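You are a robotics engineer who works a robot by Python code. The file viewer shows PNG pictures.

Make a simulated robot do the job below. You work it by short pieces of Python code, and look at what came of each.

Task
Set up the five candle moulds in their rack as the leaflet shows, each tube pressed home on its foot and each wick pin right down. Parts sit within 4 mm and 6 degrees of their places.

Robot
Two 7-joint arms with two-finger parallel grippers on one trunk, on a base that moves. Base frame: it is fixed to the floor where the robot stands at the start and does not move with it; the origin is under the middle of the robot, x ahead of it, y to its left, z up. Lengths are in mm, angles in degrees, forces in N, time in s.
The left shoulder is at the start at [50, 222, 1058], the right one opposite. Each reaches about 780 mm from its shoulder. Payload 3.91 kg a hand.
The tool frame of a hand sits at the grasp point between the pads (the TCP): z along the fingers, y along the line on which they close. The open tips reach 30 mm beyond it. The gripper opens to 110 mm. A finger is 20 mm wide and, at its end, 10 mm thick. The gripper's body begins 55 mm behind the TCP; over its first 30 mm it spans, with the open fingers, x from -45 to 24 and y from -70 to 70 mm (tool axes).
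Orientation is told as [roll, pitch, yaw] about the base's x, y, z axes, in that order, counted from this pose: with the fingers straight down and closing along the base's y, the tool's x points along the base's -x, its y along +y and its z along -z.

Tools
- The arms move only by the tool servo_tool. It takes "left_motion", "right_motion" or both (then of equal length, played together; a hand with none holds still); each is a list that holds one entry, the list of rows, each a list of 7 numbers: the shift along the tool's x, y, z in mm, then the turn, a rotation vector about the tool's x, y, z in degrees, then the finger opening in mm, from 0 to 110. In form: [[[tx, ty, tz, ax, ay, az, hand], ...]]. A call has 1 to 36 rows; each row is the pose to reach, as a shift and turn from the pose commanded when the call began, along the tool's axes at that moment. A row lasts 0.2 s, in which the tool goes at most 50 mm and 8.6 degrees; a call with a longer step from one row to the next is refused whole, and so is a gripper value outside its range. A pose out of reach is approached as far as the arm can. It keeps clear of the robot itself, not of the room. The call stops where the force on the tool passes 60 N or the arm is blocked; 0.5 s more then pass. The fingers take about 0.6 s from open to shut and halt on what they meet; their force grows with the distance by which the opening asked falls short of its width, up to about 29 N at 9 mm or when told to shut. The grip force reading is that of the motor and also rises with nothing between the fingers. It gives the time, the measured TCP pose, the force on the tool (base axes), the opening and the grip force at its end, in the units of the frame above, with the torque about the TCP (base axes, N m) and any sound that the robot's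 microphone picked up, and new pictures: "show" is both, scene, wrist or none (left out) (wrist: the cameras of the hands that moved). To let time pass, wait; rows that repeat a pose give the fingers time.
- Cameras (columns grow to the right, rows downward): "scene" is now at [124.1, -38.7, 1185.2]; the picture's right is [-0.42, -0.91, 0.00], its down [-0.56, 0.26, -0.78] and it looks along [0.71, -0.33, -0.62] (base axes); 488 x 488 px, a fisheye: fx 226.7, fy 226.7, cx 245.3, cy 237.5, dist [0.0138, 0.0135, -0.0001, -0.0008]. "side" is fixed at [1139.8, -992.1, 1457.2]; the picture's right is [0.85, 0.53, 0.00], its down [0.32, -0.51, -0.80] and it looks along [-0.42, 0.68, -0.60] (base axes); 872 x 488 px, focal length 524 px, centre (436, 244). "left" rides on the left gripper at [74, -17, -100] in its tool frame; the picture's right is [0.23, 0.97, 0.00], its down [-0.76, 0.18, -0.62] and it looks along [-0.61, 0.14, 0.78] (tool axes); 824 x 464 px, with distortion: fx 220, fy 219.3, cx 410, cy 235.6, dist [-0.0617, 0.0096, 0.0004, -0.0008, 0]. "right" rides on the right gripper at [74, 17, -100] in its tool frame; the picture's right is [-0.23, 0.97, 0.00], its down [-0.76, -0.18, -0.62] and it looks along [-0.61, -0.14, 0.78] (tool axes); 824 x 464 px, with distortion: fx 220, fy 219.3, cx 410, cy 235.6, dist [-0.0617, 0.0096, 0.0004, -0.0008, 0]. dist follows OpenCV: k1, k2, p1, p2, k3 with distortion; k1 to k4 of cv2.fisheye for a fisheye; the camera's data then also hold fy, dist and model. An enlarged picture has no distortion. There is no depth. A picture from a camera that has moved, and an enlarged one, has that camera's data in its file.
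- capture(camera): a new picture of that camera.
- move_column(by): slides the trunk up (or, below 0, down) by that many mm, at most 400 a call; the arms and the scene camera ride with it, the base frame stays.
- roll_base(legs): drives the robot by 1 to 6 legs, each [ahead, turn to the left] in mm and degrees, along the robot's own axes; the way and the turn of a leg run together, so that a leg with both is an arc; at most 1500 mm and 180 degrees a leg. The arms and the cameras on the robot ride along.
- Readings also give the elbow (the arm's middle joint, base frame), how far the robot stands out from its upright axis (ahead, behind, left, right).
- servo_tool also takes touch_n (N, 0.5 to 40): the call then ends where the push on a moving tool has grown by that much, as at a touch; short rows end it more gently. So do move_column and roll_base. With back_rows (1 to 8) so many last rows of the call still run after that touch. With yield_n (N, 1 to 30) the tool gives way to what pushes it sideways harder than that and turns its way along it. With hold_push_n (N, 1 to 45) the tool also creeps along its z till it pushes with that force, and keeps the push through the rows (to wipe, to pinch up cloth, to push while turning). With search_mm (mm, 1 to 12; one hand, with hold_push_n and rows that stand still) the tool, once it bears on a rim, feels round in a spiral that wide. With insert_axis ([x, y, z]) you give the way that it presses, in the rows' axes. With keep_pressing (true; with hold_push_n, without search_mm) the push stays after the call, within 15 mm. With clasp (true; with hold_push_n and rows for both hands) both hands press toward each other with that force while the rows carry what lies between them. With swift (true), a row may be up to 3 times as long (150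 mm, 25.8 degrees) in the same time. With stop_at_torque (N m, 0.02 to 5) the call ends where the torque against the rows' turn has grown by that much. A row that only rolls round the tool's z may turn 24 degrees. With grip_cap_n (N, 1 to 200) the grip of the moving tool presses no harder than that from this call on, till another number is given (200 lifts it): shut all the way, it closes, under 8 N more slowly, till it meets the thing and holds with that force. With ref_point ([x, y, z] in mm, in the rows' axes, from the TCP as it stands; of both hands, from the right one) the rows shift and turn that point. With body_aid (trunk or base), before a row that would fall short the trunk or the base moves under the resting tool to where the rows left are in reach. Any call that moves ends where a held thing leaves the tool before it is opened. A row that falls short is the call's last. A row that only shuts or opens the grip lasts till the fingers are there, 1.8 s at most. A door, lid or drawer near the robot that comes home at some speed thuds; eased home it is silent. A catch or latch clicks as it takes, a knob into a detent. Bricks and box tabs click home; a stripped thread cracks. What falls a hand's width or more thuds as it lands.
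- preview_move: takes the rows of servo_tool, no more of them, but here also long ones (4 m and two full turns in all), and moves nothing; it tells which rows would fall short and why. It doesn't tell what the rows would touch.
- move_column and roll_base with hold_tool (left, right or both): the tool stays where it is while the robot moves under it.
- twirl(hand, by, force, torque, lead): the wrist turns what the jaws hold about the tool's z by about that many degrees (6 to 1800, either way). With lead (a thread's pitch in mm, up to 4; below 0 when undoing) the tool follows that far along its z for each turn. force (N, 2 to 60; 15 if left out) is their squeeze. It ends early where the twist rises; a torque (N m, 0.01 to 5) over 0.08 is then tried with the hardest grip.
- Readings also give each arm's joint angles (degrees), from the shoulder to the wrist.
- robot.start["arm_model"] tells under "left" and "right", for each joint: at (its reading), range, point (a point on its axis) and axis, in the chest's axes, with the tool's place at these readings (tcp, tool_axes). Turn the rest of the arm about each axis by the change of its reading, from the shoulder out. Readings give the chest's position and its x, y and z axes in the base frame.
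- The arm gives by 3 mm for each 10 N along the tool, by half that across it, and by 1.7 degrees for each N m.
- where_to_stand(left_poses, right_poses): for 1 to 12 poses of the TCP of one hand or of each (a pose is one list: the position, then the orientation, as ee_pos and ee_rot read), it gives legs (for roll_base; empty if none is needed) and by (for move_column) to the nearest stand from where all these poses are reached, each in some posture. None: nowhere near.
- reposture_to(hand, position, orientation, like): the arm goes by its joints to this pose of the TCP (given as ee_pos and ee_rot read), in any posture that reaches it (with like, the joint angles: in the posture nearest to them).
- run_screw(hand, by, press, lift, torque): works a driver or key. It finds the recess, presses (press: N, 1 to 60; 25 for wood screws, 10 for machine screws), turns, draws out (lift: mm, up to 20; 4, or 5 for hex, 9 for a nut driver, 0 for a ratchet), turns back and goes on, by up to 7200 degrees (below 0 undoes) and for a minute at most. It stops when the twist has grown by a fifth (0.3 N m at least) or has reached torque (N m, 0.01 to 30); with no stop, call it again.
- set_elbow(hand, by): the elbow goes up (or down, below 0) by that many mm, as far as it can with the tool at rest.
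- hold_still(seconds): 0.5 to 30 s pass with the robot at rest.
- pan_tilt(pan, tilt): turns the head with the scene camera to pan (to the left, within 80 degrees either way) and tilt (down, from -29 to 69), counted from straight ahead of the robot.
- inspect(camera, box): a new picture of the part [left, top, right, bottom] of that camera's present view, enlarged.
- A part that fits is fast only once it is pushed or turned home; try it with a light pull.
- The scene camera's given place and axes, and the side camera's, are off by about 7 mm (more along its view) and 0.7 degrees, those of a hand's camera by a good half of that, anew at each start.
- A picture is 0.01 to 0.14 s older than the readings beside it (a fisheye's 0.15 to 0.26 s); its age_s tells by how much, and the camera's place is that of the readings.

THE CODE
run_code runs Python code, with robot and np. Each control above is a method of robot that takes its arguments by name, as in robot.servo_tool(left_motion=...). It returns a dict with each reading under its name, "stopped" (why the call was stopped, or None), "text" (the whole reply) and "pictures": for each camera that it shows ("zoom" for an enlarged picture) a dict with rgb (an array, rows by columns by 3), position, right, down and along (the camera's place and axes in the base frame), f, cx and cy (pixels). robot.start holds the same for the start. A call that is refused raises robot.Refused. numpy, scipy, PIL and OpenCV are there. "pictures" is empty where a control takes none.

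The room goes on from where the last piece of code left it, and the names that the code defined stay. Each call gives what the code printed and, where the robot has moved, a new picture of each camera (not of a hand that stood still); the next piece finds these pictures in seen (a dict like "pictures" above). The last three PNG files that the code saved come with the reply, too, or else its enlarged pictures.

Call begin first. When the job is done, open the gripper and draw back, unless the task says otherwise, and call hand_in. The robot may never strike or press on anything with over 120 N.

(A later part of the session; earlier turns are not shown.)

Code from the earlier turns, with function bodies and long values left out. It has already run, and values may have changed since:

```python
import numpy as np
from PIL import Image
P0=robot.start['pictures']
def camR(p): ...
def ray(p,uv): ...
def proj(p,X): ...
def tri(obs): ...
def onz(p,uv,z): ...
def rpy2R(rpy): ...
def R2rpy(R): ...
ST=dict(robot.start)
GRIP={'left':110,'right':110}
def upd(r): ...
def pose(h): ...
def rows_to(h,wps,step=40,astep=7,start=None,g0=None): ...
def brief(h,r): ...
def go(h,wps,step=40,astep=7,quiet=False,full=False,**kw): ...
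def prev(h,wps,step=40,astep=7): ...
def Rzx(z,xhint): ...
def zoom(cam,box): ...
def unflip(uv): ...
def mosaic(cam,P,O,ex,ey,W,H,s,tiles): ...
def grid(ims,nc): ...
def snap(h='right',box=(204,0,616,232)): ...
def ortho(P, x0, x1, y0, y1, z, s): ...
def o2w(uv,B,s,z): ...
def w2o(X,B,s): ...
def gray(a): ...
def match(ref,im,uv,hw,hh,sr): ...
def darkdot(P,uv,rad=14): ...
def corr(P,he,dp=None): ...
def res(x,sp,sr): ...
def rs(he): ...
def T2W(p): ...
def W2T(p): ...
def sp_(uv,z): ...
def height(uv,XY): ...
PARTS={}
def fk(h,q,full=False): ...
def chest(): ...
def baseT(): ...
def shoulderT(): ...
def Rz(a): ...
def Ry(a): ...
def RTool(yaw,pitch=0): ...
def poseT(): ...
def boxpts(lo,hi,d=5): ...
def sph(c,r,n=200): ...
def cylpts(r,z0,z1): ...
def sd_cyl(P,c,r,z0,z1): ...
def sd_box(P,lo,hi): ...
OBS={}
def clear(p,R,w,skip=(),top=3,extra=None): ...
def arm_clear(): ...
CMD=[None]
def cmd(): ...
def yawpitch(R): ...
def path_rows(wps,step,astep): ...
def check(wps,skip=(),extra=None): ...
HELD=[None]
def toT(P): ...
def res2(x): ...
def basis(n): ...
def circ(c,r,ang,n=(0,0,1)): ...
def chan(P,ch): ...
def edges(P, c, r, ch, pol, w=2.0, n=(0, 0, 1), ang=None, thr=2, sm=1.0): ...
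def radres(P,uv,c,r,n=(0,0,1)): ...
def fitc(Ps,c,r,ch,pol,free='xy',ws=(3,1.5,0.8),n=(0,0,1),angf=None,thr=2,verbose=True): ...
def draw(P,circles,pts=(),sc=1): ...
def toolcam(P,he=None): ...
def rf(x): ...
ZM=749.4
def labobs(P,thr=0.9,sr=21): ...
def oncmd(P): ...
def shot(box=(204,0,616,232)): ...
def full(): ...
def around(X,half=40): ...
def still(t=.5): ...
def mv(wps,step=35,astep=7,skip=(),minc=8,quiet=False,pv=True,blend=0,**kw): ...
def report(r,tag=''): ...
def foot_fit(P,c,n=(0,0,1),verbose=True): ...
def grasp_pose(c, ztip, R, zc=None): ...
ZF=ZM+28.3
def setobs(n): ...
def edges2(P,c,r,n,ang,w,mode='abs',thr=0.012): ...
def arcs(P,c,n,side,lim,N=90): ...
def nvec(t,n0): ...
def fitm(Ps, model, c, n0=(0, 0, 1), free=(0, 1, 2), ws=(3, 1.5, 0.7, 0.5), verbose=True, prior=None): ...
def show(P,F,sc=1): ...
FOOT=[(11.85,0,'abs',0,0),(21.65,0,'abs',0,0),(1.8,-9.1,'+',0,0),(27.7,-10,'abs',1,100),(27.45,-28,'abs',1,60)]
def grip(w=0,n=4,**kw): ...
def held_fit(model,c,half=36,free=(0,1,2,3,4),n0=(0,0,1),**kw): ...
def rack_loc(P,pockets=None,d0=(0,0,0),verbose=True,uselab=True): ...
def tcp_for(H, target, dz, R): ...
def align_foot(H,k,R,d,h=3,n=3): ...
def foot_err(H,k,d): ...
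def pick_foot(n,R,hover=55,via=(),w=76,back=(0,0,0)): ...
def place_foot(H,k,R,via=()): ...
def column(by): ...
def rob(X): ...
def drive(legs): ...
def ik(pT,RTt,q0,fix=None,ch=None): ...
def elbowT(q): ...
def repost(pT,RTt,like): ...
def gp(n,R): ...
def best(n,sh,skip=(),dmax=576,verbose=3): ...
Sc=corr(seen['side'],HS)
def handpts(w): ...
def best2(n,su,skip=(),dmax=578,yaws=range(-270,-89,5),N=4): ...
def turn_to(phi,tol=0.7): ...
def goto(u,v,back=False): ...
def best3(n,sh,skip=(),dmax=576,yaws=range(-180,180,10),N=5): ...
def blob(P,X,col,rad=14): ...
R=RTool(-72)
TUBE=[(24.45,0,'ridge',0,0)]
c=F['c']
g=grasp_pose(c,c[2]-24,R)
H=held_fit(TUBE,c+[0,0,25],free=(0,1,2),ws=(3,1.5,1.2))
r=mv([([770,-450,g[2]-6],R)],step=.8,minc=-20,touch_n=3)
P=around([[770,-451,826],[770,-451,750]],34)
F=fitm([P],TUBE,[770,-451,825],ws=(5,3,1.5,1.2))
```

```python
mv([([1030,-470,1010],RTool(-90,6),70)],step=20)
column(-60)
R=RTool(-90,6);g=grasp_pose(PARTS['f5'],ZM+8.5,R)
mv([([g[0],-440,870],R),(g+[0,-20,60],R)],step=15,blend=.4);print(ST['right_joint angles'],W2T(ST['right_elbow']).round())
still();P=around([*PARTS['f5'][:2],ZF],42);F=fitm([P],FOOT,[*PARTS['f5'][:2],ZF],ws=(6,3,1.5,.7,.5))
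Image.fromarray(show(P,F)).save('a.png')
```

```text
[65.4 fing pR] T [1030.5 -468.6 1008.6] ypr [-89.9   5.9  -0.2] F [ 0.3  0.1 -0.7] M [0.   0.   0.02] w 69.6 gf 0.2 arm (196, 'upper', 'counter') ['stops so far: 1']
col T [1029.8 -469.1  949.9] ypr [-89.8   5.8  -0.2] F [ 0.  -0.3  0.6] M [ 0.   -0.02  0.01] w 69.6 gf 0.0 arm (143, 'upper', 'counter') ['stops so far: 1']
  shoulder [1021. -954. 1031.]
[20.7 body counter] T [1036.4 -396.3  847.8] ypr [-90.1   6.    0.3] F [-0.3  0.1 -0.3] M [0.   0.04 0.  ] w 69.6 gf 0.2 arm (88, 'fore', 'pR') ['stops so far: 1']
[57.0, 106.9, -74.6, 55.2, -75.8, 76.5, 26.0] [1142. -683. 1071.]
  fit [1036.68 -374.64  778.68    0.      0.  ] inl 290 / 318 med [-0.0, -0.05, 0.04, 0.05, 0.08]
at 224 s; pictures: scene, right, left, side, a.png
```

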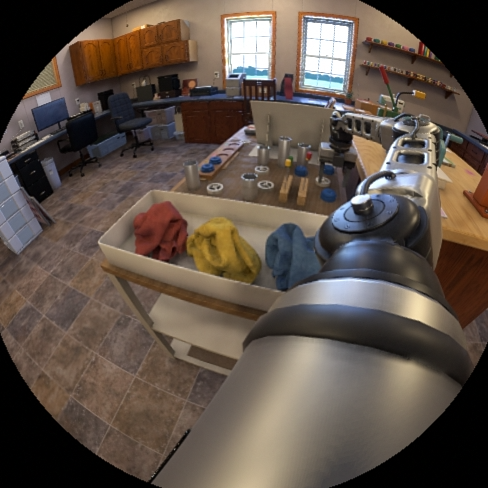

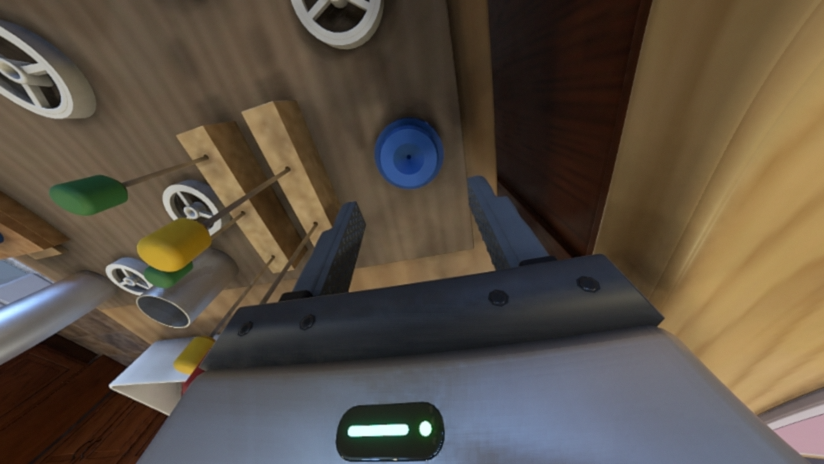

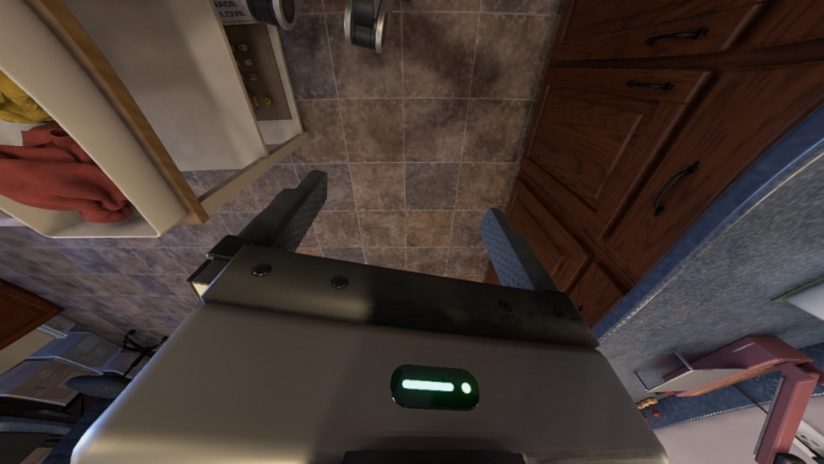

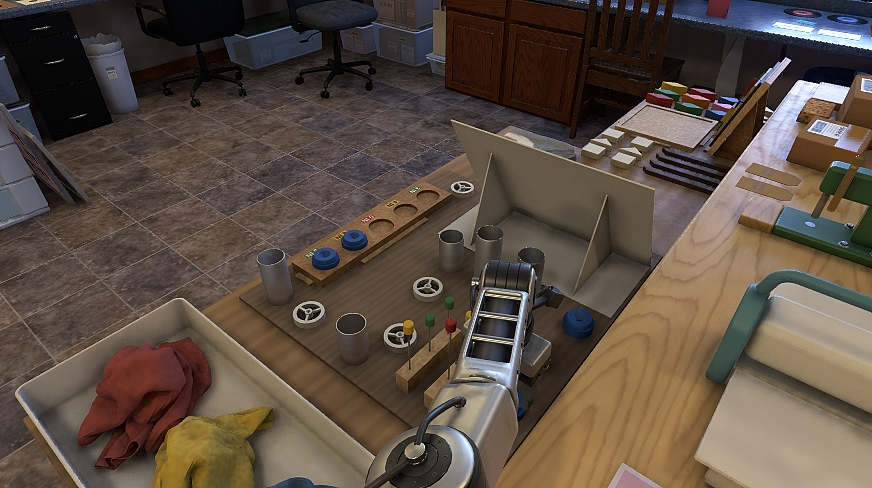

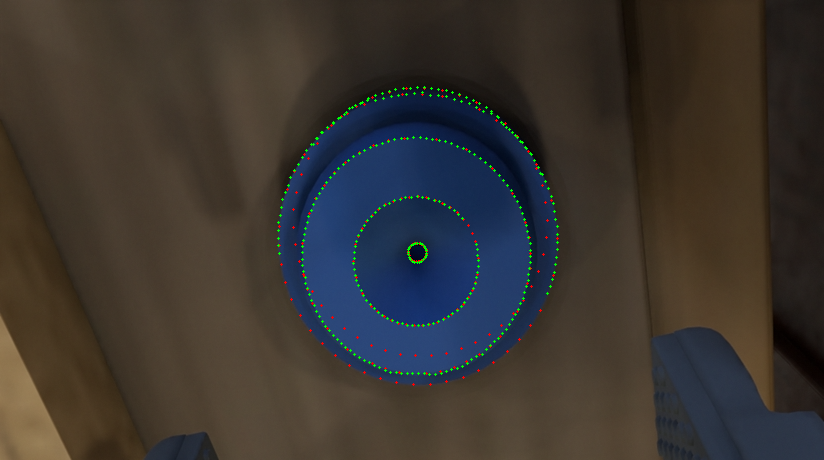

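```python
c=F['c'];PARTS['f5'][:2]=c[:2];setobs('f5');g=grasp_pose(c,c[2]-28+8.5,R)
mv([(g+[0,-2,28],R)],step=8,skip=('f5',),minc=6)
r=mv([(g,R)],step=5,minc=2,touch_n=6);assert not r['stopped']
r=grip();assert 52<r['right_width']<57
del OBS['f5']
mv([(g+[0,-10,60],R)],step=10,minc=2)
still();H=held_fit(FOOT,c+[0,-10,60]);print(H['ct'],H['nt'])
HELD[0]=np.concatenate([circ(H['ct']+z*H['nt'],27.7,np.linspace(0,6.28,24),H['nt']) for z in(0,-28)])
mv([([1033,-480,880],R),([1020,-540,960],R)],step=18)
column(100)
mv([([950,-620,1040],RTool(-30,6))],step=25);print(ST['right_joint angles'],W2T(ST['right_elbow']).round(),ST['stands out'])
```

```text
[20.3 body counter] T [1039.1 -378.7  817. ] ypr [-90.3   6.2   0.1] F [-0.1  0.1  0. ] M [ 0.02  0.   -0.01] w 69.6 gf 0.2 arm (65, 'fore', 'pR') ['stops so far: 1']
[7.5 fing f5] T [1036.1 -378.1  787.7] ypr [-90.2   6.    0.2] F [-0.7 -0.9 -0.6] M [-0.02  0.02  0.01] w 69.6 gf 0.0 arm (46, 'fore', 'pR') ['stops so far: 1']
[-14.2 fing f5] T [1036.7 -376.4  788.7] ypr [-90.2   6.2   0.2] F [-1.1  0.6 -0.3] M [ 0.   -0.02 -0.02] w 54.5 gf 28.8 arm (47, 'fore', 'pR') ['stops so far: 1']
[20.3 body counter] T [1036.5 -388.   847.4] ypr [-90.2   6.1   0.1] F [-0.5  0.6 -0.4] M [ 0.03 -0.01  0.  ] w 54.5 gf 29.1 arm (86, 'upper', 'counter') ['stops so far: 1']
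  fit [1036.8  -385.16  838.14    0.18    0.04] inl 295 / 313 med [0.03, -0.02, 0.03, 0.05, -0.0]
[ 0.95  0.13 11.03] [ 0.11  0.   -0.99]
[20.9 body counter] T [1019.3 -541.4  960.6] ypr [-90.2   6.3   0.2] F [ 0.2 -0.8 -1.2] M [ 0.02 -0.04 -0.02] w 54.5 gf 28.8 arm (142, 'upper', 'tub') ['stops so far: 1']
col T [1019.4 -540.5 1058.4] ypr [-90.    6.1   0.2] F [ 0.1  0.1 -0.9] M [-0.01  0.05  0.  ] w 54.5 gf 29.1 arm (235, 'upper', 'tub') ['stops so far: 1']
  shoulder [1021. -954. 1127.]
[134.5 held counter] T [ 948.7 -619.  1042.3] ypr [-29.9   6.2  -0.1] F [ 0.6 -0.5 -0.8] M [0.   0.05 0.  ] w 54.5 gf 29.0 arm (235, 'upper', 'tub') ['stops so far: 1']
[64.4, 129.5, -59.0, 115.7, -71.8, 86.2, 7.8] [1227. -754. 1212.] [348.0, 293.0, 544.0, 591.0]
at 237 s; pictures: scene, right, left, side, 407_zoom.png
```

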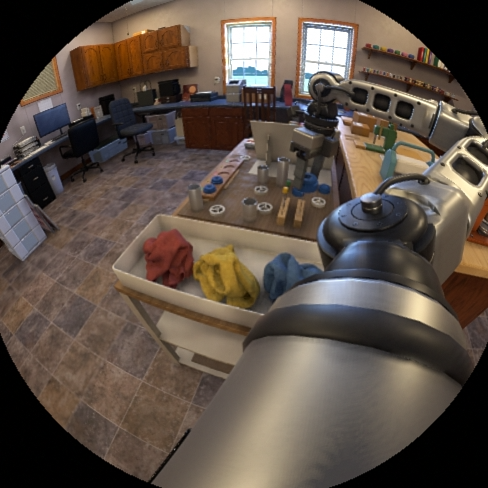

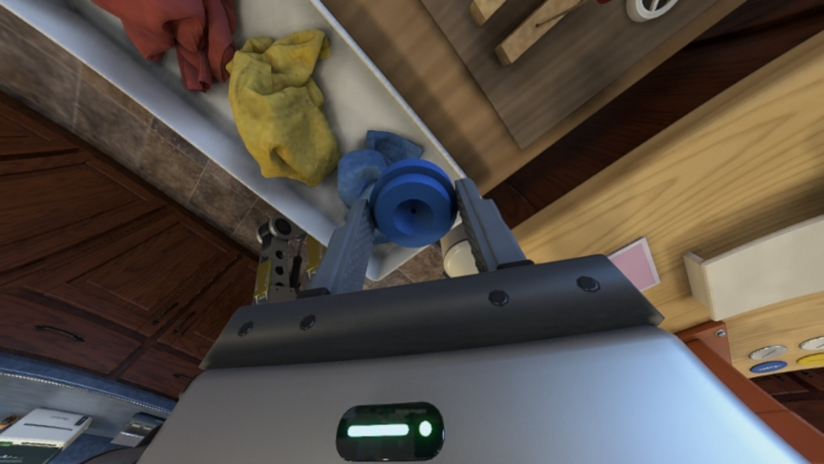

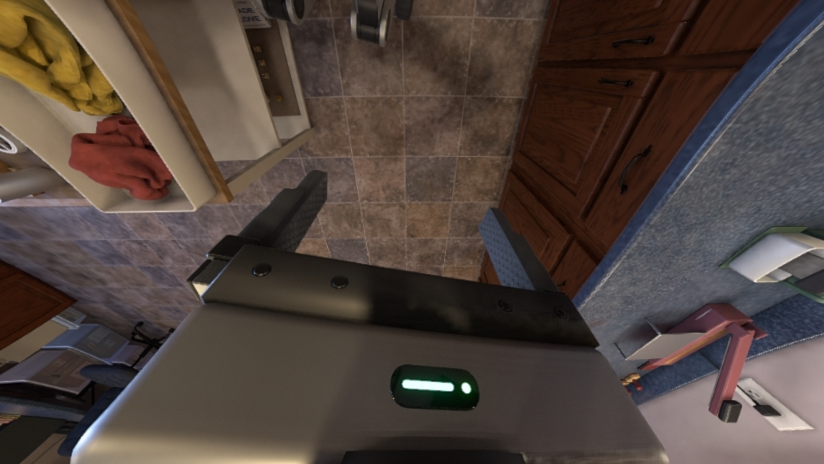

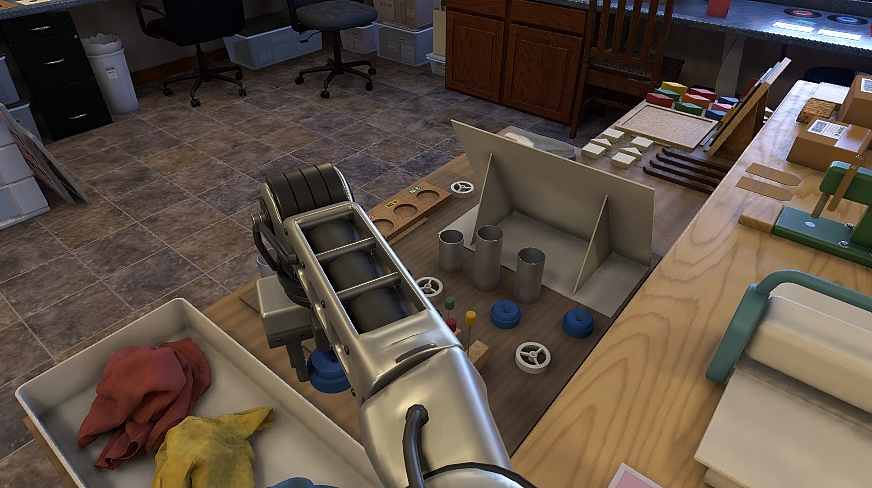

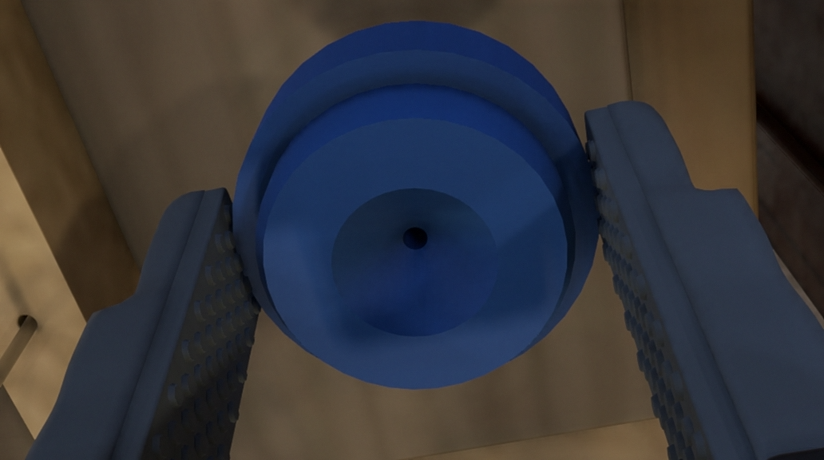

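```python
goto(110,-1225)
goto(143,-700)
```

```text
base [  111.8 -1218.8   182.2] shoulder [  53. -999. 1126.] dt 4.9 None
 T [-105.6 -697.7 1041.7] ypr [-14.7   6.2   0. ] F [ 0.7  0.6 -0.7] M [0.03 0.   0.01] w 54.5 gf 29.4 arm (393, 'upper', 'tub') ['stops so far: 1']
base [ 142.6 -697.7   86.5] shoulder [ 367. -661. 1127.] dt 3.3 None
 T [ 684.4 -534.  1042.4] ypr [-110.5    6.2   -0.1] F [-0.7  0.1 -0.8] M [-0.    0.01 -0.04] w 54.5 gf 28.8 arm (240, 'upper', 'tub') ['stops so far: 1']
at 252 s; pictures: scene, right, left, side
```

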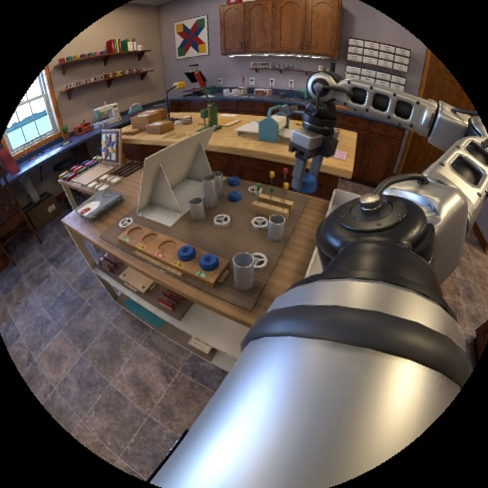

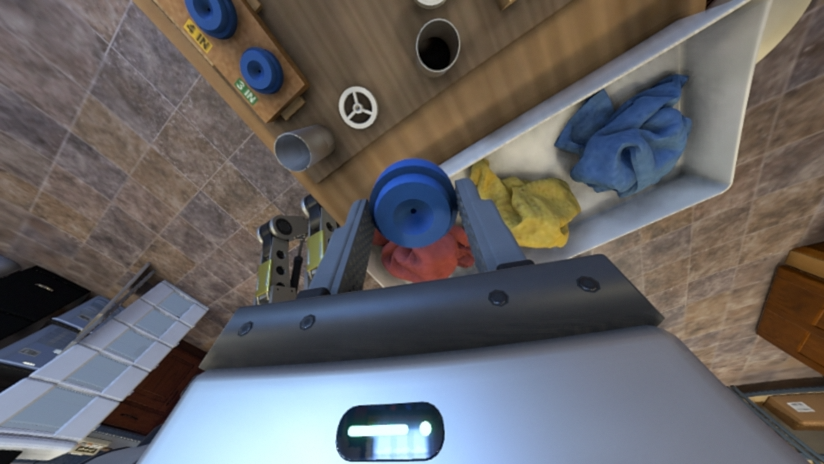

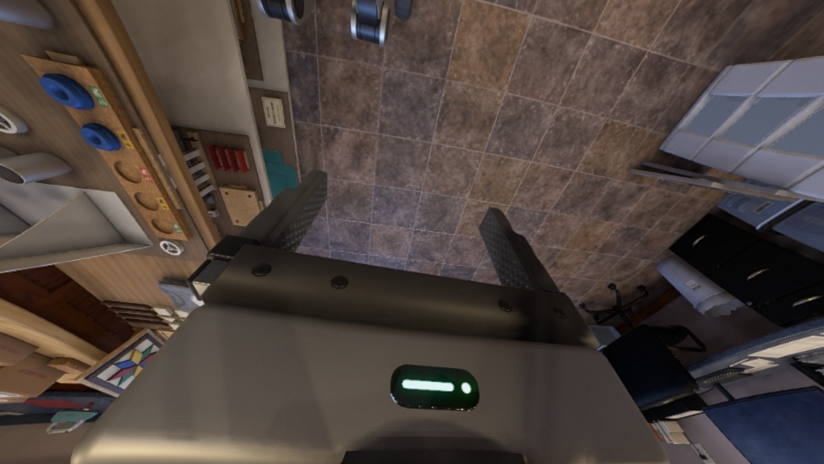

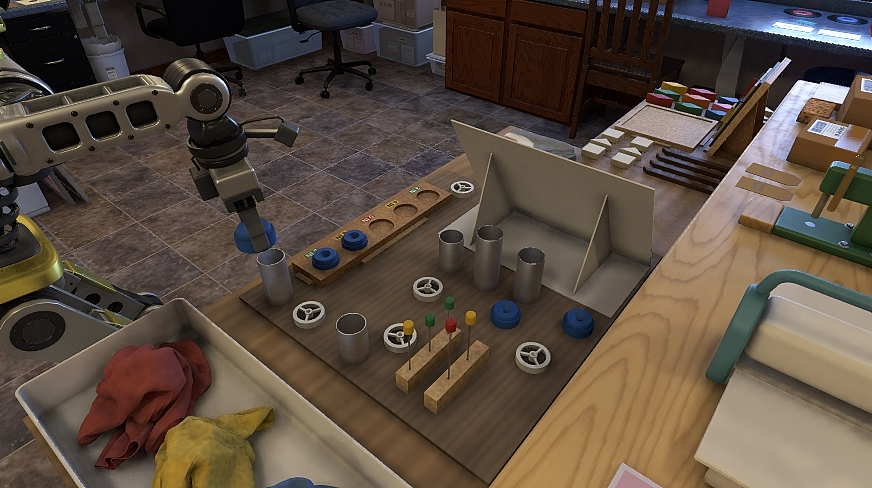

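```python
r=drive([[180,0]]);assert not r['stopped']
column(-30)
R=RTool(0,6)
mv([([620,-230,930],RTool(-40,6))],step=25,blend=.5);print(ST['right_joint angles'],W2T(ST['right_elbow']).round())
still();H=held_fit(FOOT,cmd()[0]+cmd()[1]@H['ct']);print(H['ct'],H['nt'])
place_foot(H,2,R);print(ST['right_joint angles'],W2T(ST['right_elbow']).round())
```

```text
base [ 153.  -520.7   86.7] shoulder [ 378. -484. 1126.] dt 1.8 None
 T [ 695.2 -355.3 1041.9] ypr [-110.2    6.2   -0.2] F [-1.2  0.4 -0.6] M [-0.01 -0.01  0.  ] w 54.5 gf 28.9 arm (244, 'upper', 'tA') ['stops so far: 1']
col T [ 695.4 -354.7 1012.6] ypr [-110.2    6.2   -0.2] F [-0.3  0.5 -1.7] M [ 0.02  0.02 -0.01] w 54.5 gf 28.2 arm (220, 'upper', 'tA') ['stops so far: 1']
  shoulder [ 378. -483. 1099.]
[101.6 held m3] T [ 618.5 -231.2  930.3] ypr [-40.3   5.9   0.1] F [-0.4  0.1 -1.3] M [ 0.    0.   -0.01] w 54.5 gf 29.1 arm (172, 'fore', 'leaf') ['stops so far: 1']
[61.8, 100.7, -61.8, 114.4, -81.6, 83.6, -38.4] [ 673. -529. 1125.]
  fit [ 617.74 -229.17  919.37    0.13   -0.08] inl 295 / 319 med [0.05, -0.03, 0.02, 0.02, -0.01]
[ 0.96  0.12 10.94] [ 0.1   0.   -0.99]
[27.8 held rack] T [ 557.9 -165.1  838.3] ypr [-0.1  6.1 -0.1] F [ 0.3 -0.6 -1. ] M [-0.01  0.04  0.01] w 54.5 gf 28.9 arm (92, 'fore', 'leaf') ['stops so far: 1']
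  foot bottom vs pocket top [-0.48 -0.4  28.63]
  foot bottom vs pocket top [0.11 0.6  4.99]
  foot bottom vs pocket top [ 0.62 -0.2   0.52]
  foot bottom vs pocket top [ 0.51 -0.11 -0.77]
  foot bottom vs pocket top [ 0.22 -1.18  0.26]
  foot bottom vs pocket top [ 0.27 -0.15 -3.01]
[-10.8 held rack] T [ 558.1 -163.7  803.7] ypr [-0.2  6.1 -0. ] F [-0.3 -0.9 -0.2] M [ 0.04  0.04 -0.02] w 54.5 gf 28.5 arm (94, 'fore', 'leaf') ['stops so far: 1', "stopped in row 7 (right hand): the force on the tool changed by as much as was asked; the commanded pose now lies on the row's line, as far along as t"]
  foot bottom vs pocket top [-0.04  0.89 -7.18]
[10.4 fing m3] T [ 556.4 -164.8  848.1] ypr [-0.2  6.1 -0. ] F [-0.4  0.4  0.8] M [-0.03 -0.    0.01] w 69.3 gf 0.0 arm (93, 'fore', 'leaf') ['stops so far: 1']
  fit [ 556.22 -163.13  793.22    0.17   -0.1 ] inl 250 / 278 med [0.02, -0.04, 0.0, 0.04]
foot top vs pocket [ 0.13  0.92 21.35]
[56.0, 79.6, -63.9, 106.7, -92.0, 82.2, -67.7] [ 670. -437. 1067.]
at 273 s; pictures: scene, right, left, side, a.png
```

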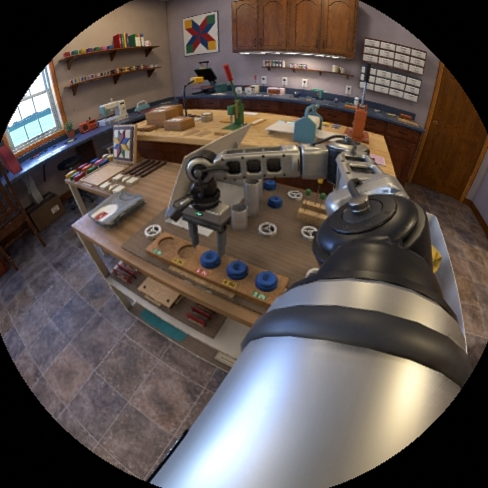

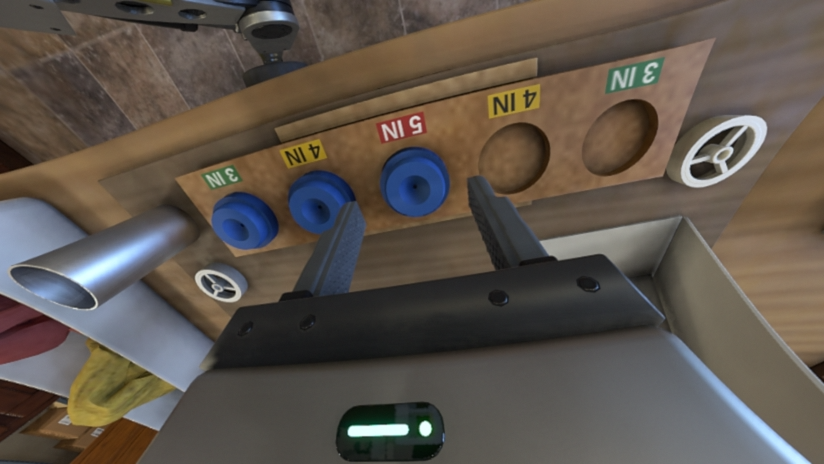

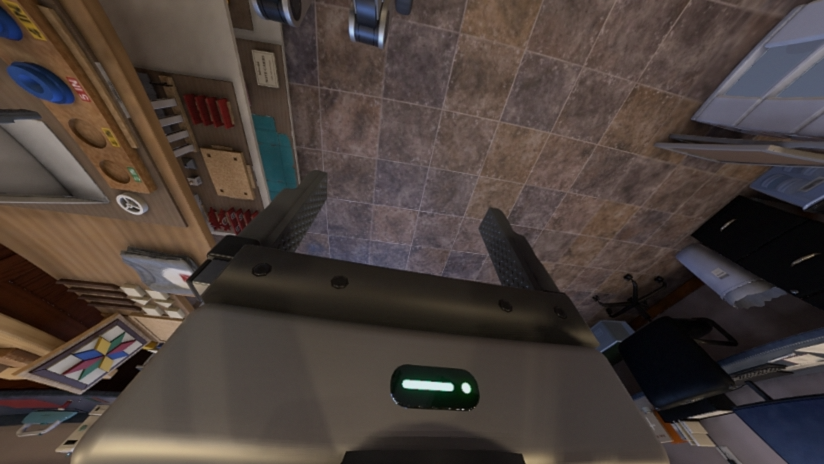

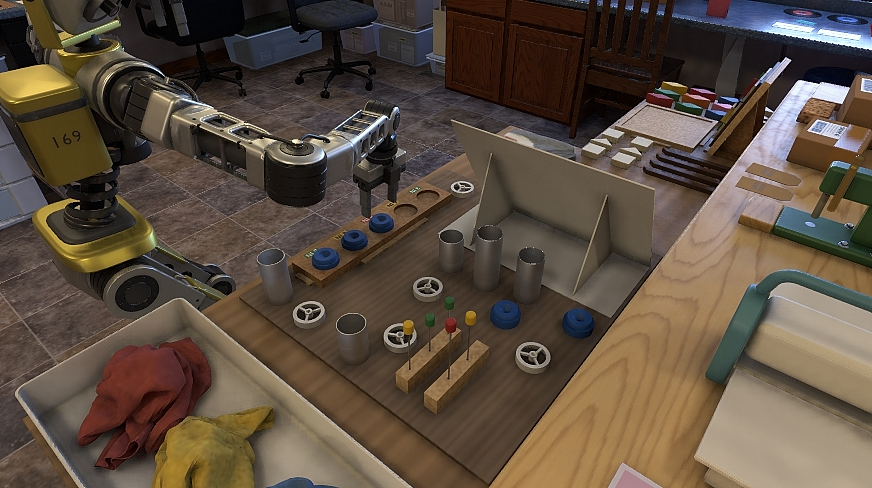

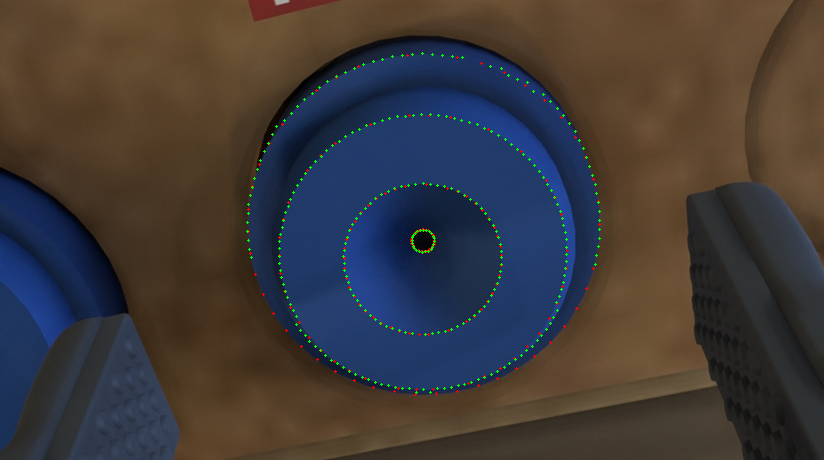

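```python
mv([([570,-190,900],RTool(0,3)),([690,-400,990],RTool(-110))],step=25)
turn_to(89.5,.4)
r=drive([[200,0]]);assert not r['stopped']
turn_to(82)
print(baseT(),shoulderT(),ST['right_joint angles'])
sh=shoulderT()
for n,sk in[('tD',()),('f3',('tD',)),('f4',('tD','f3')),('w5',('tD','f3','f4'))]: print(n,best3(n,sh,sk+('lbase',),570,range(-250,-89,10)))
```

```text
[37.6 fing m2] T [ 690.6 -399.3  989.7] ypr [-110.     0.    -0.1] F [ 0.2 -0.3 -0.4] M [ 0.01  0.04 -0.01] w 69.3 gf 0.1 arm (222, 'upper', 'tA') ['stops so far: 1']
base [ 155.1 -321.9   89.8] shoulder [ 377. -273. 1100.] dt 1.8 None
 T [ 683.7 -172.6  989.9] ypr [-106.7    0.     0. ] F [ 0.2  0.  -0.7] M [-0.03 -0.    0.  ] w 69.3 gf 0.1 arm (155, 'fore', 'leaf') ['stops so far: 1']
[ 155.06 -322.12   81.98] [ 382.08 -303.62 1100.22] [62.4, 135.7, -65.4, 118.8, -70.8, 84.5, 3.0]
tD [(-170, 0, 566, (23.5, 'box', 'tC')), (-160, 0, 566, (23.2, 'box', 'tC')), (-130, 0, 566, (22.8, 'box', 'tC')), (-180, 0, 566, (22.3, 'box', 'tC')), (-200, 0, 566, (21.9, 'box', 'tC'))]
f3 [(-180, 0, 548, (29.8, 'box', 'tC')), (-190, 0, 548, (28.1, 'box', 'tC')), (-200, 0, 548, (29.1, 'box', 'tC')), (-210, 0, 548, (31.9, 'box', 'tC')), (-220, 0, 548, (31.9, 'box', 'tC'))]
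f4 [(-160, 30, 570, (28.4, 'fing', 'leaf')), (-170, 30, 569, (28.5, 'fing', 'leaf')), (-150, 32, 568, (30.7, 'fing', 'leaf')), (-180, 32, 567, (27.3, 'fing', 'leaf')), (-140, 36, 566, (32.6, 'fing', 'leaf'))]
w5 [(-180, 18, 568, (32.0, 'body', 'pY2')), (-190, 18, 570, (29.0, 'fing', 'b2')), (-170, 18, 568, (23.4, 'body', 'pY2')), (-150, 20, 569, (23.7, 'wrist', 'pY2')), (-200, 20, 568, (21.3, 'fing', 'b2'))]
at 281 s; pictures: scene, right, left, side
```

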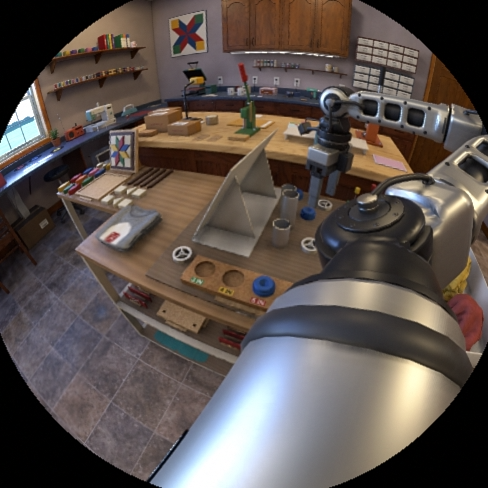

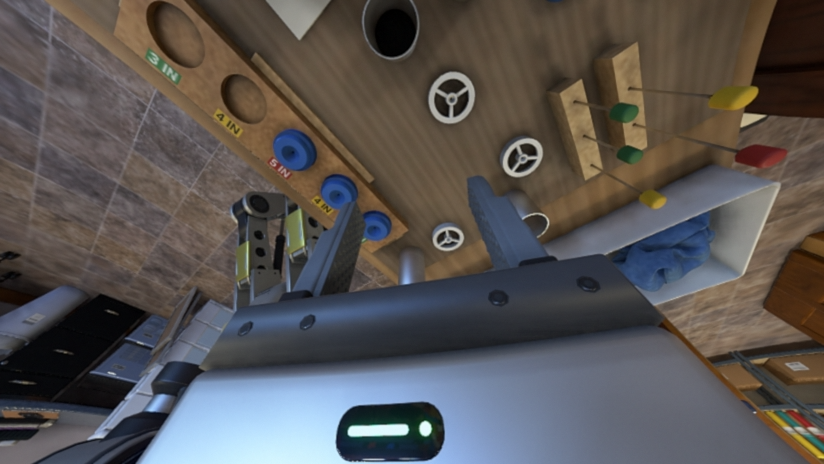

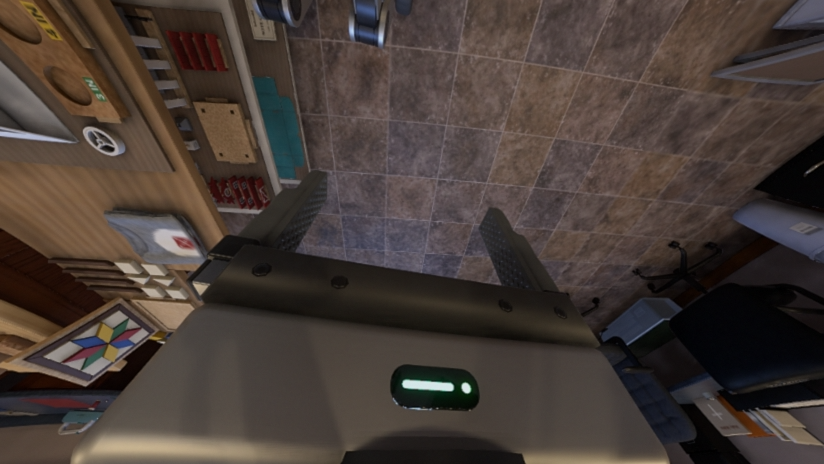

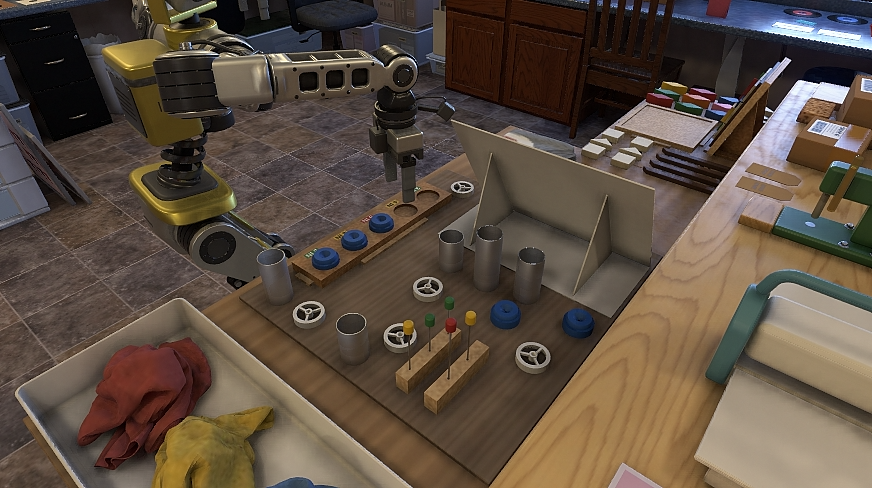

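```python
def drive_check(legs):
    p,R=poseT();b=baseT();worst=(999,)
    for a,t in legs:
        for i in range(10):
            Rr_=Rz(t/10);c0=np.array([b[0],b[1],0]);p=c0+Rr_@(p-c0);R=Rr_@R;b[2]+=t/10
            dd=np.array([np.cos(np.radians(b[2])),np.sin(np.radians(b[2])),0])*a/10;p=p+dd;b[:2]+=dd[:2]
            c=clear(p,R,GRIP['right'],(),1,HELD[0])[0]
            if c[0]<worst[0]: worst=c
    return worst
TUBE=[(24.55,0,'ridge',0,0)];TUBE2=[(23.85,0,'abs',0,0),(25.22,0,'abs',0,0)]
def tube_fit(P,c,ws=(5,3,1.5,1.2),n0=(0,0,1),free=(0,1,2)):
    F=fitm([P],TUBE,c,n0=n0,ws=ws,verbose=False) if ws else dict(c=c)
    return fitm([P],TUBE2,F['c'],n0=n0,ws=(.6,.5),free=free)
TL_={'tA':101.6,'tB':76.2,'tC':127,'tD':101.6,'tE':76.2}
def hover_tube(n,R,via=(),up=22):
    top=ZM+TL_[n];c=np.array([*PARTS[n][:2],top]);g=grasp_pose(c,top+up,R,top)
    mv(list(via)+[(g,R,66)],step=22,blend=.4)
    still();P=around([c,c-[0,0,TL_[n]]],36);F=tube_fit(P,c,ws=(7,4,2,1.2));Image.fromarray(show(P,F)).save('a.png')
    assert F['inl']>120 and abs(F['c'][2]-top)<5
    PARTS[n][:]=F['c'];setobs(n);return F['c']
def take_tube(n,R,dep=35,lift=25):
    c=PARTS[n].copy();g=grasp_pose(c,c[2]-dep,R,c[2]-dep/2)
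    mv([(g+[0,0,dep+12],R)],step=8,minc=5,quiet=True)
    r=mv([(g,R)],step=5,minc=5,touch_n=5);assert not r['stopped']
    r=grip();assert 48<r['right_width']<53
    del OBS[n]
    mv([(g+[0,0,lift],R)],step=8,minc=5)
    still();P=around(c+[0,0,lift],34);F=tube_fit(P,c+[0,0,lift],ws=(2,1.2));p,R_=cmd()
    H=dict(F,ct=R_.T@(F['c']-p),nt=R_.T@F['n'],P=P,L=TL_[n]);print(H['ct'])
    HELD[0]=np.concatenate([circ(H['ct']+z*H['nt'],25.3,np.linspace(0,6.28,24),H['nt']) for z in np.linspace(0,-H['L'],8)])
    Image.fromarray(show(P,F)).save('b.png')
    return H
mv([([740,-260,1010],RTool(-160))],step=25)
column(-50)
R=RTool(-165)
c=hover_tube('tD',R,via=[([900,-160,950],R)]);print(ST['right_joint angles'],W2T(ST['right_elbow']).round())
```

```text
[136.5 cam leaf] T [ 740.1 -261.4 1010. ] ypr [-160.3   -0.2   -0.2] F [ 0.1 -0.4  0.3] M [-0.01  0.01 -0.02] w 69.3 gf 0.1 arm (232, 'fore', 'leaf') ['stops so far: 1']
col T [ 741.1 -261.4  961.4] ypr [-160.1   -0.2   -0.3] F [-0.1 -0.2 -0.6] M [0.03 0.   0.01] w 69.3 gf 0.0 arm (194, 'upper', 'tA') ['stops so far: 1']
  shoulder [ 382. -304. 1052.]
[21.7 fing tD] T [ 919.9 -131.8  902.7] ypr [-164.8    0.2    0.3] F [ 0.3 -0.3  0.4] M [0.04 0.03 0.01] w 65.7 gf 0.1 arm (61, 'fore', 'leaf') ['stops so far: 1']
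  fit [ 921.42 -133.07  850.23    0.      0.  ] inl 218 / 239 med [-0.0, -0.0]
[54.4, 76.2, -15.9, 39.0, -127.2, 106.5, 18.5] [ 677. -273. 1021.]
at 287 s; pictures: scene, right, left, side, a.png
```

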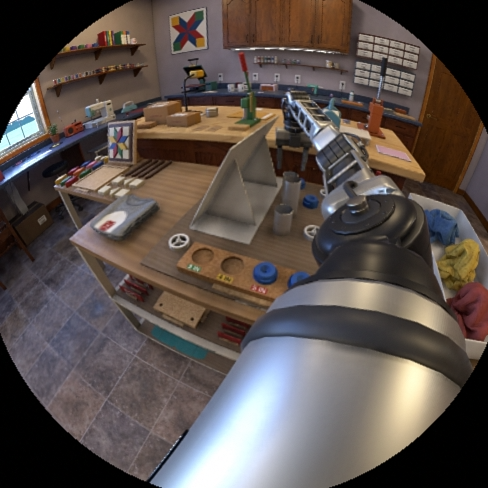

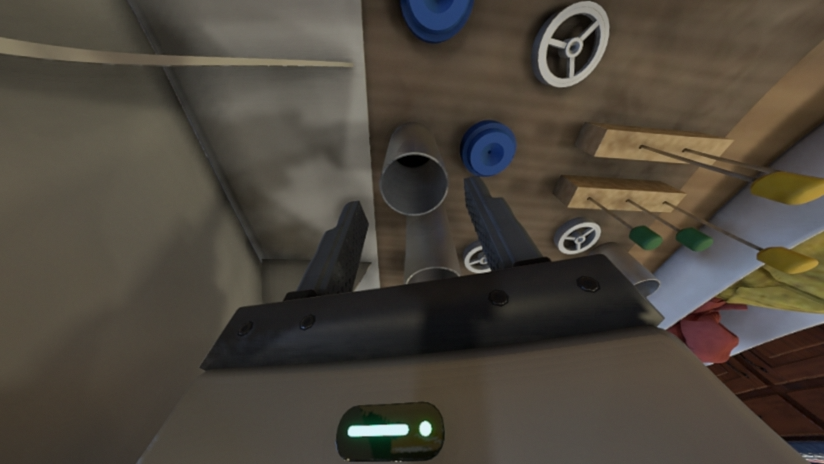

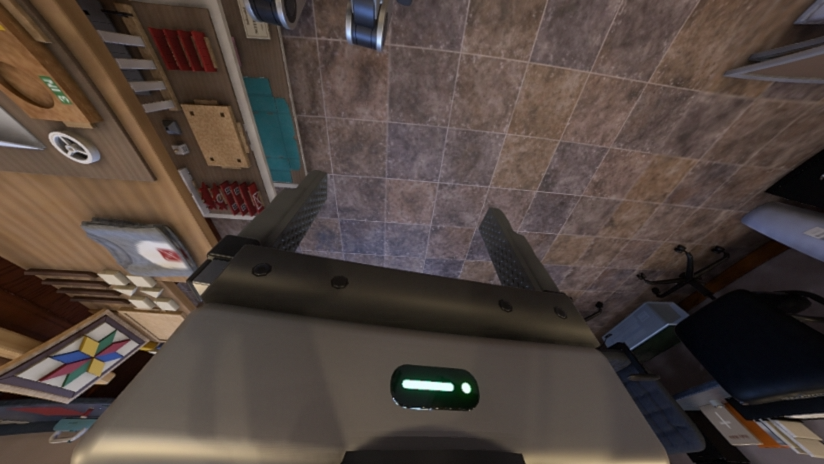

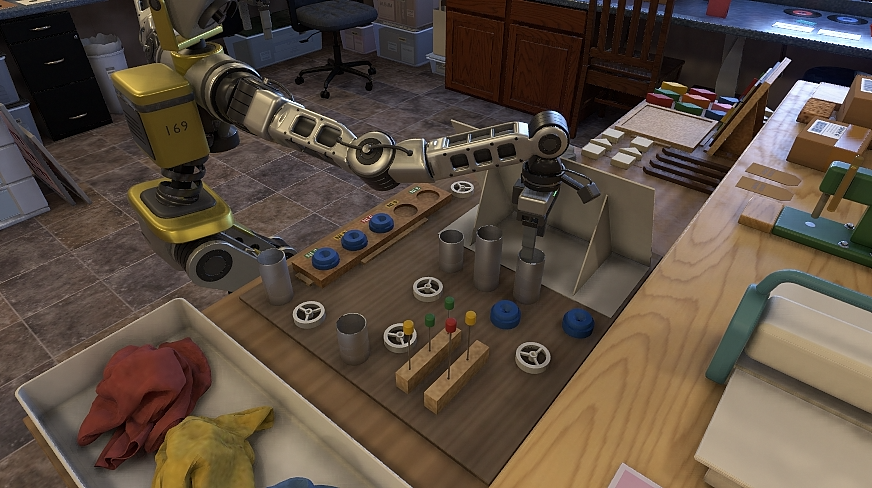

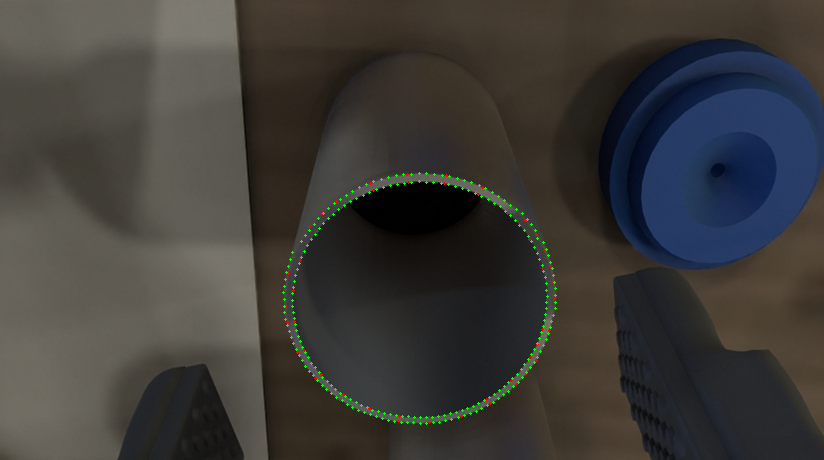

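```python
Cs=toT(seen['scene']);ScT=toT(Sc)
print(tri([(ScT,(452,120)),(toT(P0['scene']),(192,155)),(Cs,(277,114))]),tri([(ScT,(452,120)),(toT(P0['scene']),(192,155))]),onz(ScT,(452,120),1018),onz(ScT,(655,187),1018))
H=take_tube('tD',R,dep=30,lift=45)
z=cmd()[0][2]
mv([([915,-225,z],R),([800,-300,z],RTool(-140)),([690,-365,z],RTool(-120))],step=20);print(ST['right_joint angles'],W2T(ST['right_elbow']).round())
```

```text
(array([ 710.48,  -93.41, 1045.16]), [8.3, 50.3, 47.7]) (array([ 669.99,  -54.02, 1022.34]), [0.2, 0.2]) [ 663.84  -45.8  1018.  ] [1082.43  -46.07 1018.  ]
[7.5 fing tD] T [ 921.2 -132.6  850. ] ypr [-164.8    0.3    0.3] F [ 0.3 -0.2  0.2] M [-0.04 -0.03 -0.02] w 65.7 gf 0.0 arm (39, 'fore', 'leaf') ['stops so far: 1']
[-25.5 fing tD] T [ 921.1 -132.5  850.3] ypr [-164.8    0.3    0.3] F [ 0.1 -0.4 -0.8] M [-0.    0.02 -0.02] w 50.2 gf 28.7 arm (40, 'fore', 'leaf') ['stops so far: 1']
[28.4 body leaf] T [ 919.8 -132.6  892.8] ypr [-164.8    0.3    0.3] F [ 0.  -1.1  0.8] M [ 0.   -0.03  0.03] w 50.2 gf 29.3 arm (58, 'fore', 'leaf') ['stops so far: 1']
  fit [ 920.96 -133.16  895.76    0.      0.  ] inl 216 / 234 med [0.05, -0.04]
[-0.47 -0.04 -0.53]
Traceback (most recent call last):
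  File "code67", line 5, in <module>
    mv([([915,-225,z],R),([800,-300,z],RTool(-140)),([690,-365,z],RTool(-120))],step=20);print(ST['right_joint angles'],W2T(ST['right_elbow']).round())
    ~~^^^^^^^^^^^^^^^^^^^^^^^^^^^^^^^^^^^^^^^^^^^^^^^^^^^^^^^^^^^^^^^^^^^^^^^^^^^^^^^^^^
  File "code31", line 35, in mv
    if 'every row' not in t: raise Exception(t)
                             ^^^^^^^^^^^^^^^^^^
Exception: right hand would fall short: row 19 (row 19: joint 2, 6 at its end (1 is at the shoulder); short by 19.0 mm and 3.0 degrees; another posture of the arm reaches the last pose; with body_aid the robot looks for a place from which the rows are in reach)
at 294 s; pictures: scene, right, side, b.png
```

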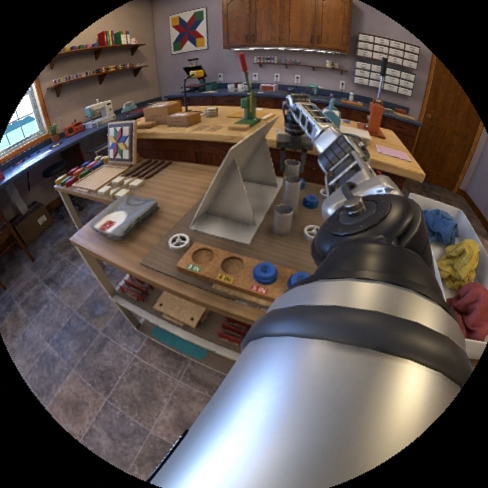

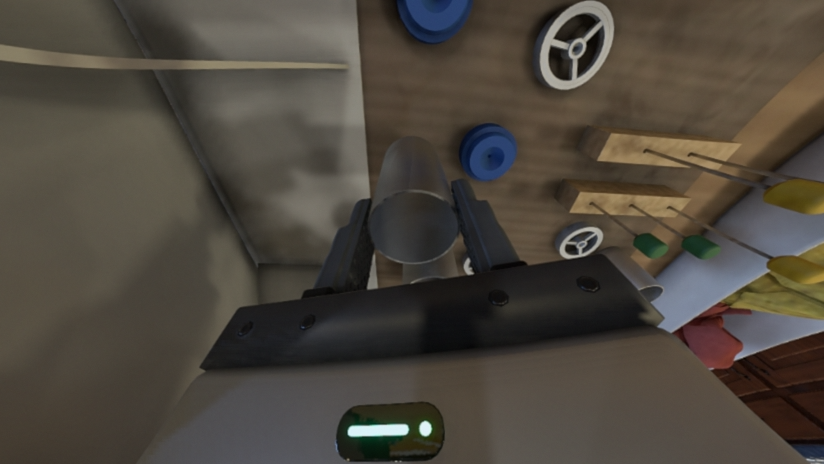

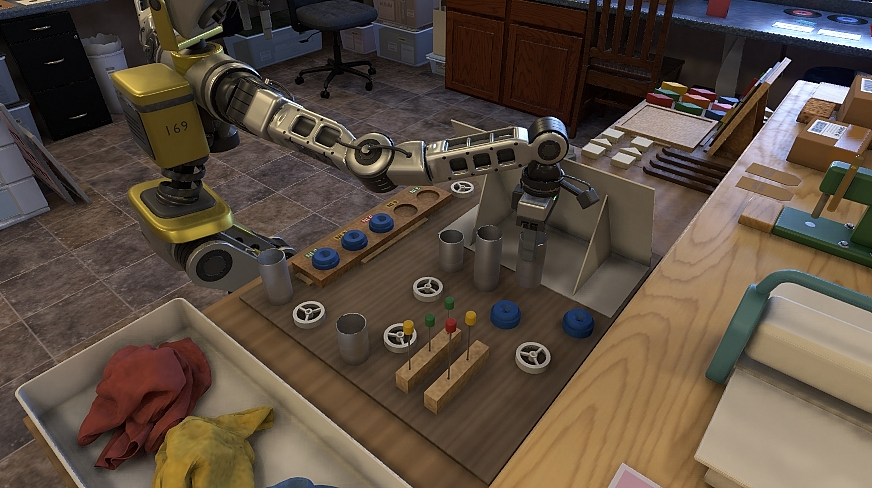

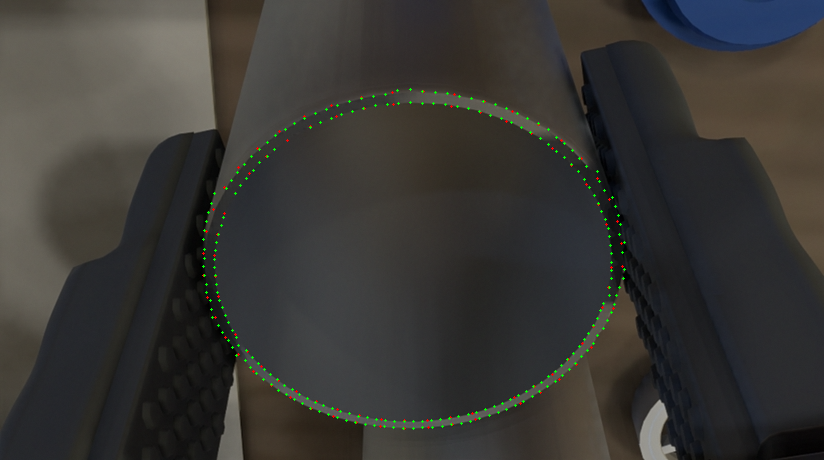

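```python
def elbow(by):
    p0=cmd();r=upd(robot.set_elbow(hand='right',by=float(by)));pm,Rm=poseT()
    CMD[0]=p0 if np.linalg.norm(pm-p0[0])<3.5 else None
    print('elbow',W2T(ST['right_elbow']).round(),ST['right_joint angles'],arm_clear(),r['stopped'])
def jr(): print('   q',ST['right_joint angles'],'elbow',W2T(ST['right_elbow']).round())
mv([([915,-225,z],R),([820,-265,z],RTool(-150))],step=20);jr()
elbow(100)
mv([([690,-345,z],RTool(-120))],step=20);jr()
def set_down(n,H,xy,R,L,w=68,up=55,first=8):
    t=tcp_for(H,[*xy,ZM+first],-L,R)
    mv([(t,R)],step=10,minc=1)
    r=mv([(t-[0,0,first+6],R)],step=.8,minc=-20,touch_n=3);assert r['stopped']
    HELD[0]=None;grip(w,quiet=True)
    mv([(cmd()[0]+[0,0,up],None)],step=12,minc=0)
    PARTS[n][:2]=xy;setobs(n)
set_down('tD',H,(690,-345),RTool(-120),101.6)
still();c=PARTS['tD'];P=around([c,c-[0,0,100]],34);F=tube_fit(P,c);PARTS['tD'][:]=F['c'];setobs('tD');jr()
```

```text
[15.8 held f3] T [ 818.6 -265.7  894.5] ypr [-150.3    0.1    0.5] F [ 0.3 -0.8 -0.5] M [0.02 0.02 0.  ] w 50.2 gf 29.3 arm (174, 'fore', 'tC') ['stops so far: 1']
   q [38.5, 128.3, -71.0, 91.0, -59.1, 67.2, 14.0] elbow [ 609. -436. 1185.]
elbow [ 599. -345. 1250.] [4.7, 136.3, -70.3, 90.7, -24.0, 51.0, -7.3] (174, 'fore', 'tC') None
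[25.8 held w2] T [ 690.7 -343.7  893.3] ypr [-120.6    0.     0.2] F [-0.2 -0.3 -0.4] M [-0.    0.02  0.02] w 50.2 gf 28.8 arm (67, 'upper', 'tA') ['stops so far: 1']
   q [111.3, 146.6, -83.3, 123.3, -95.6, 115.1, -3.0] elbow [ 529. -547.  963.]
Traceback (most recent call last):
  File "code68", line 16, in <module>
    set_down('tD',H,(690,-345),RTool(-120),101.6)
    ~~~~~~~~^^^^^^^^^^^^^^^^^^^^^^^^^^^^^^^^^^^^^
  File "code68", line 11, in set_down
    mv([(t,R)],step=10,minc=1)
    ~~^^^^^^^^^^^^^^^^^^^^^^^^
  File "code31", line 35, in mv
    if 'every row' not in t: raise Exception(t)
                             ^^^^^^^^^^^^^^^^^^
Exception: right hand would fall short: row 1, 2, 3, 4 (row 1: joint 2, 6 at its end (1 is at the shoulder); short by 4.0 mm and 0.0 degrees; another posture of the arm reaches the last pose; with body_aid the robot looks for a place from which the rows are in reach)
at 300 s; pictures: scene, right, side
```

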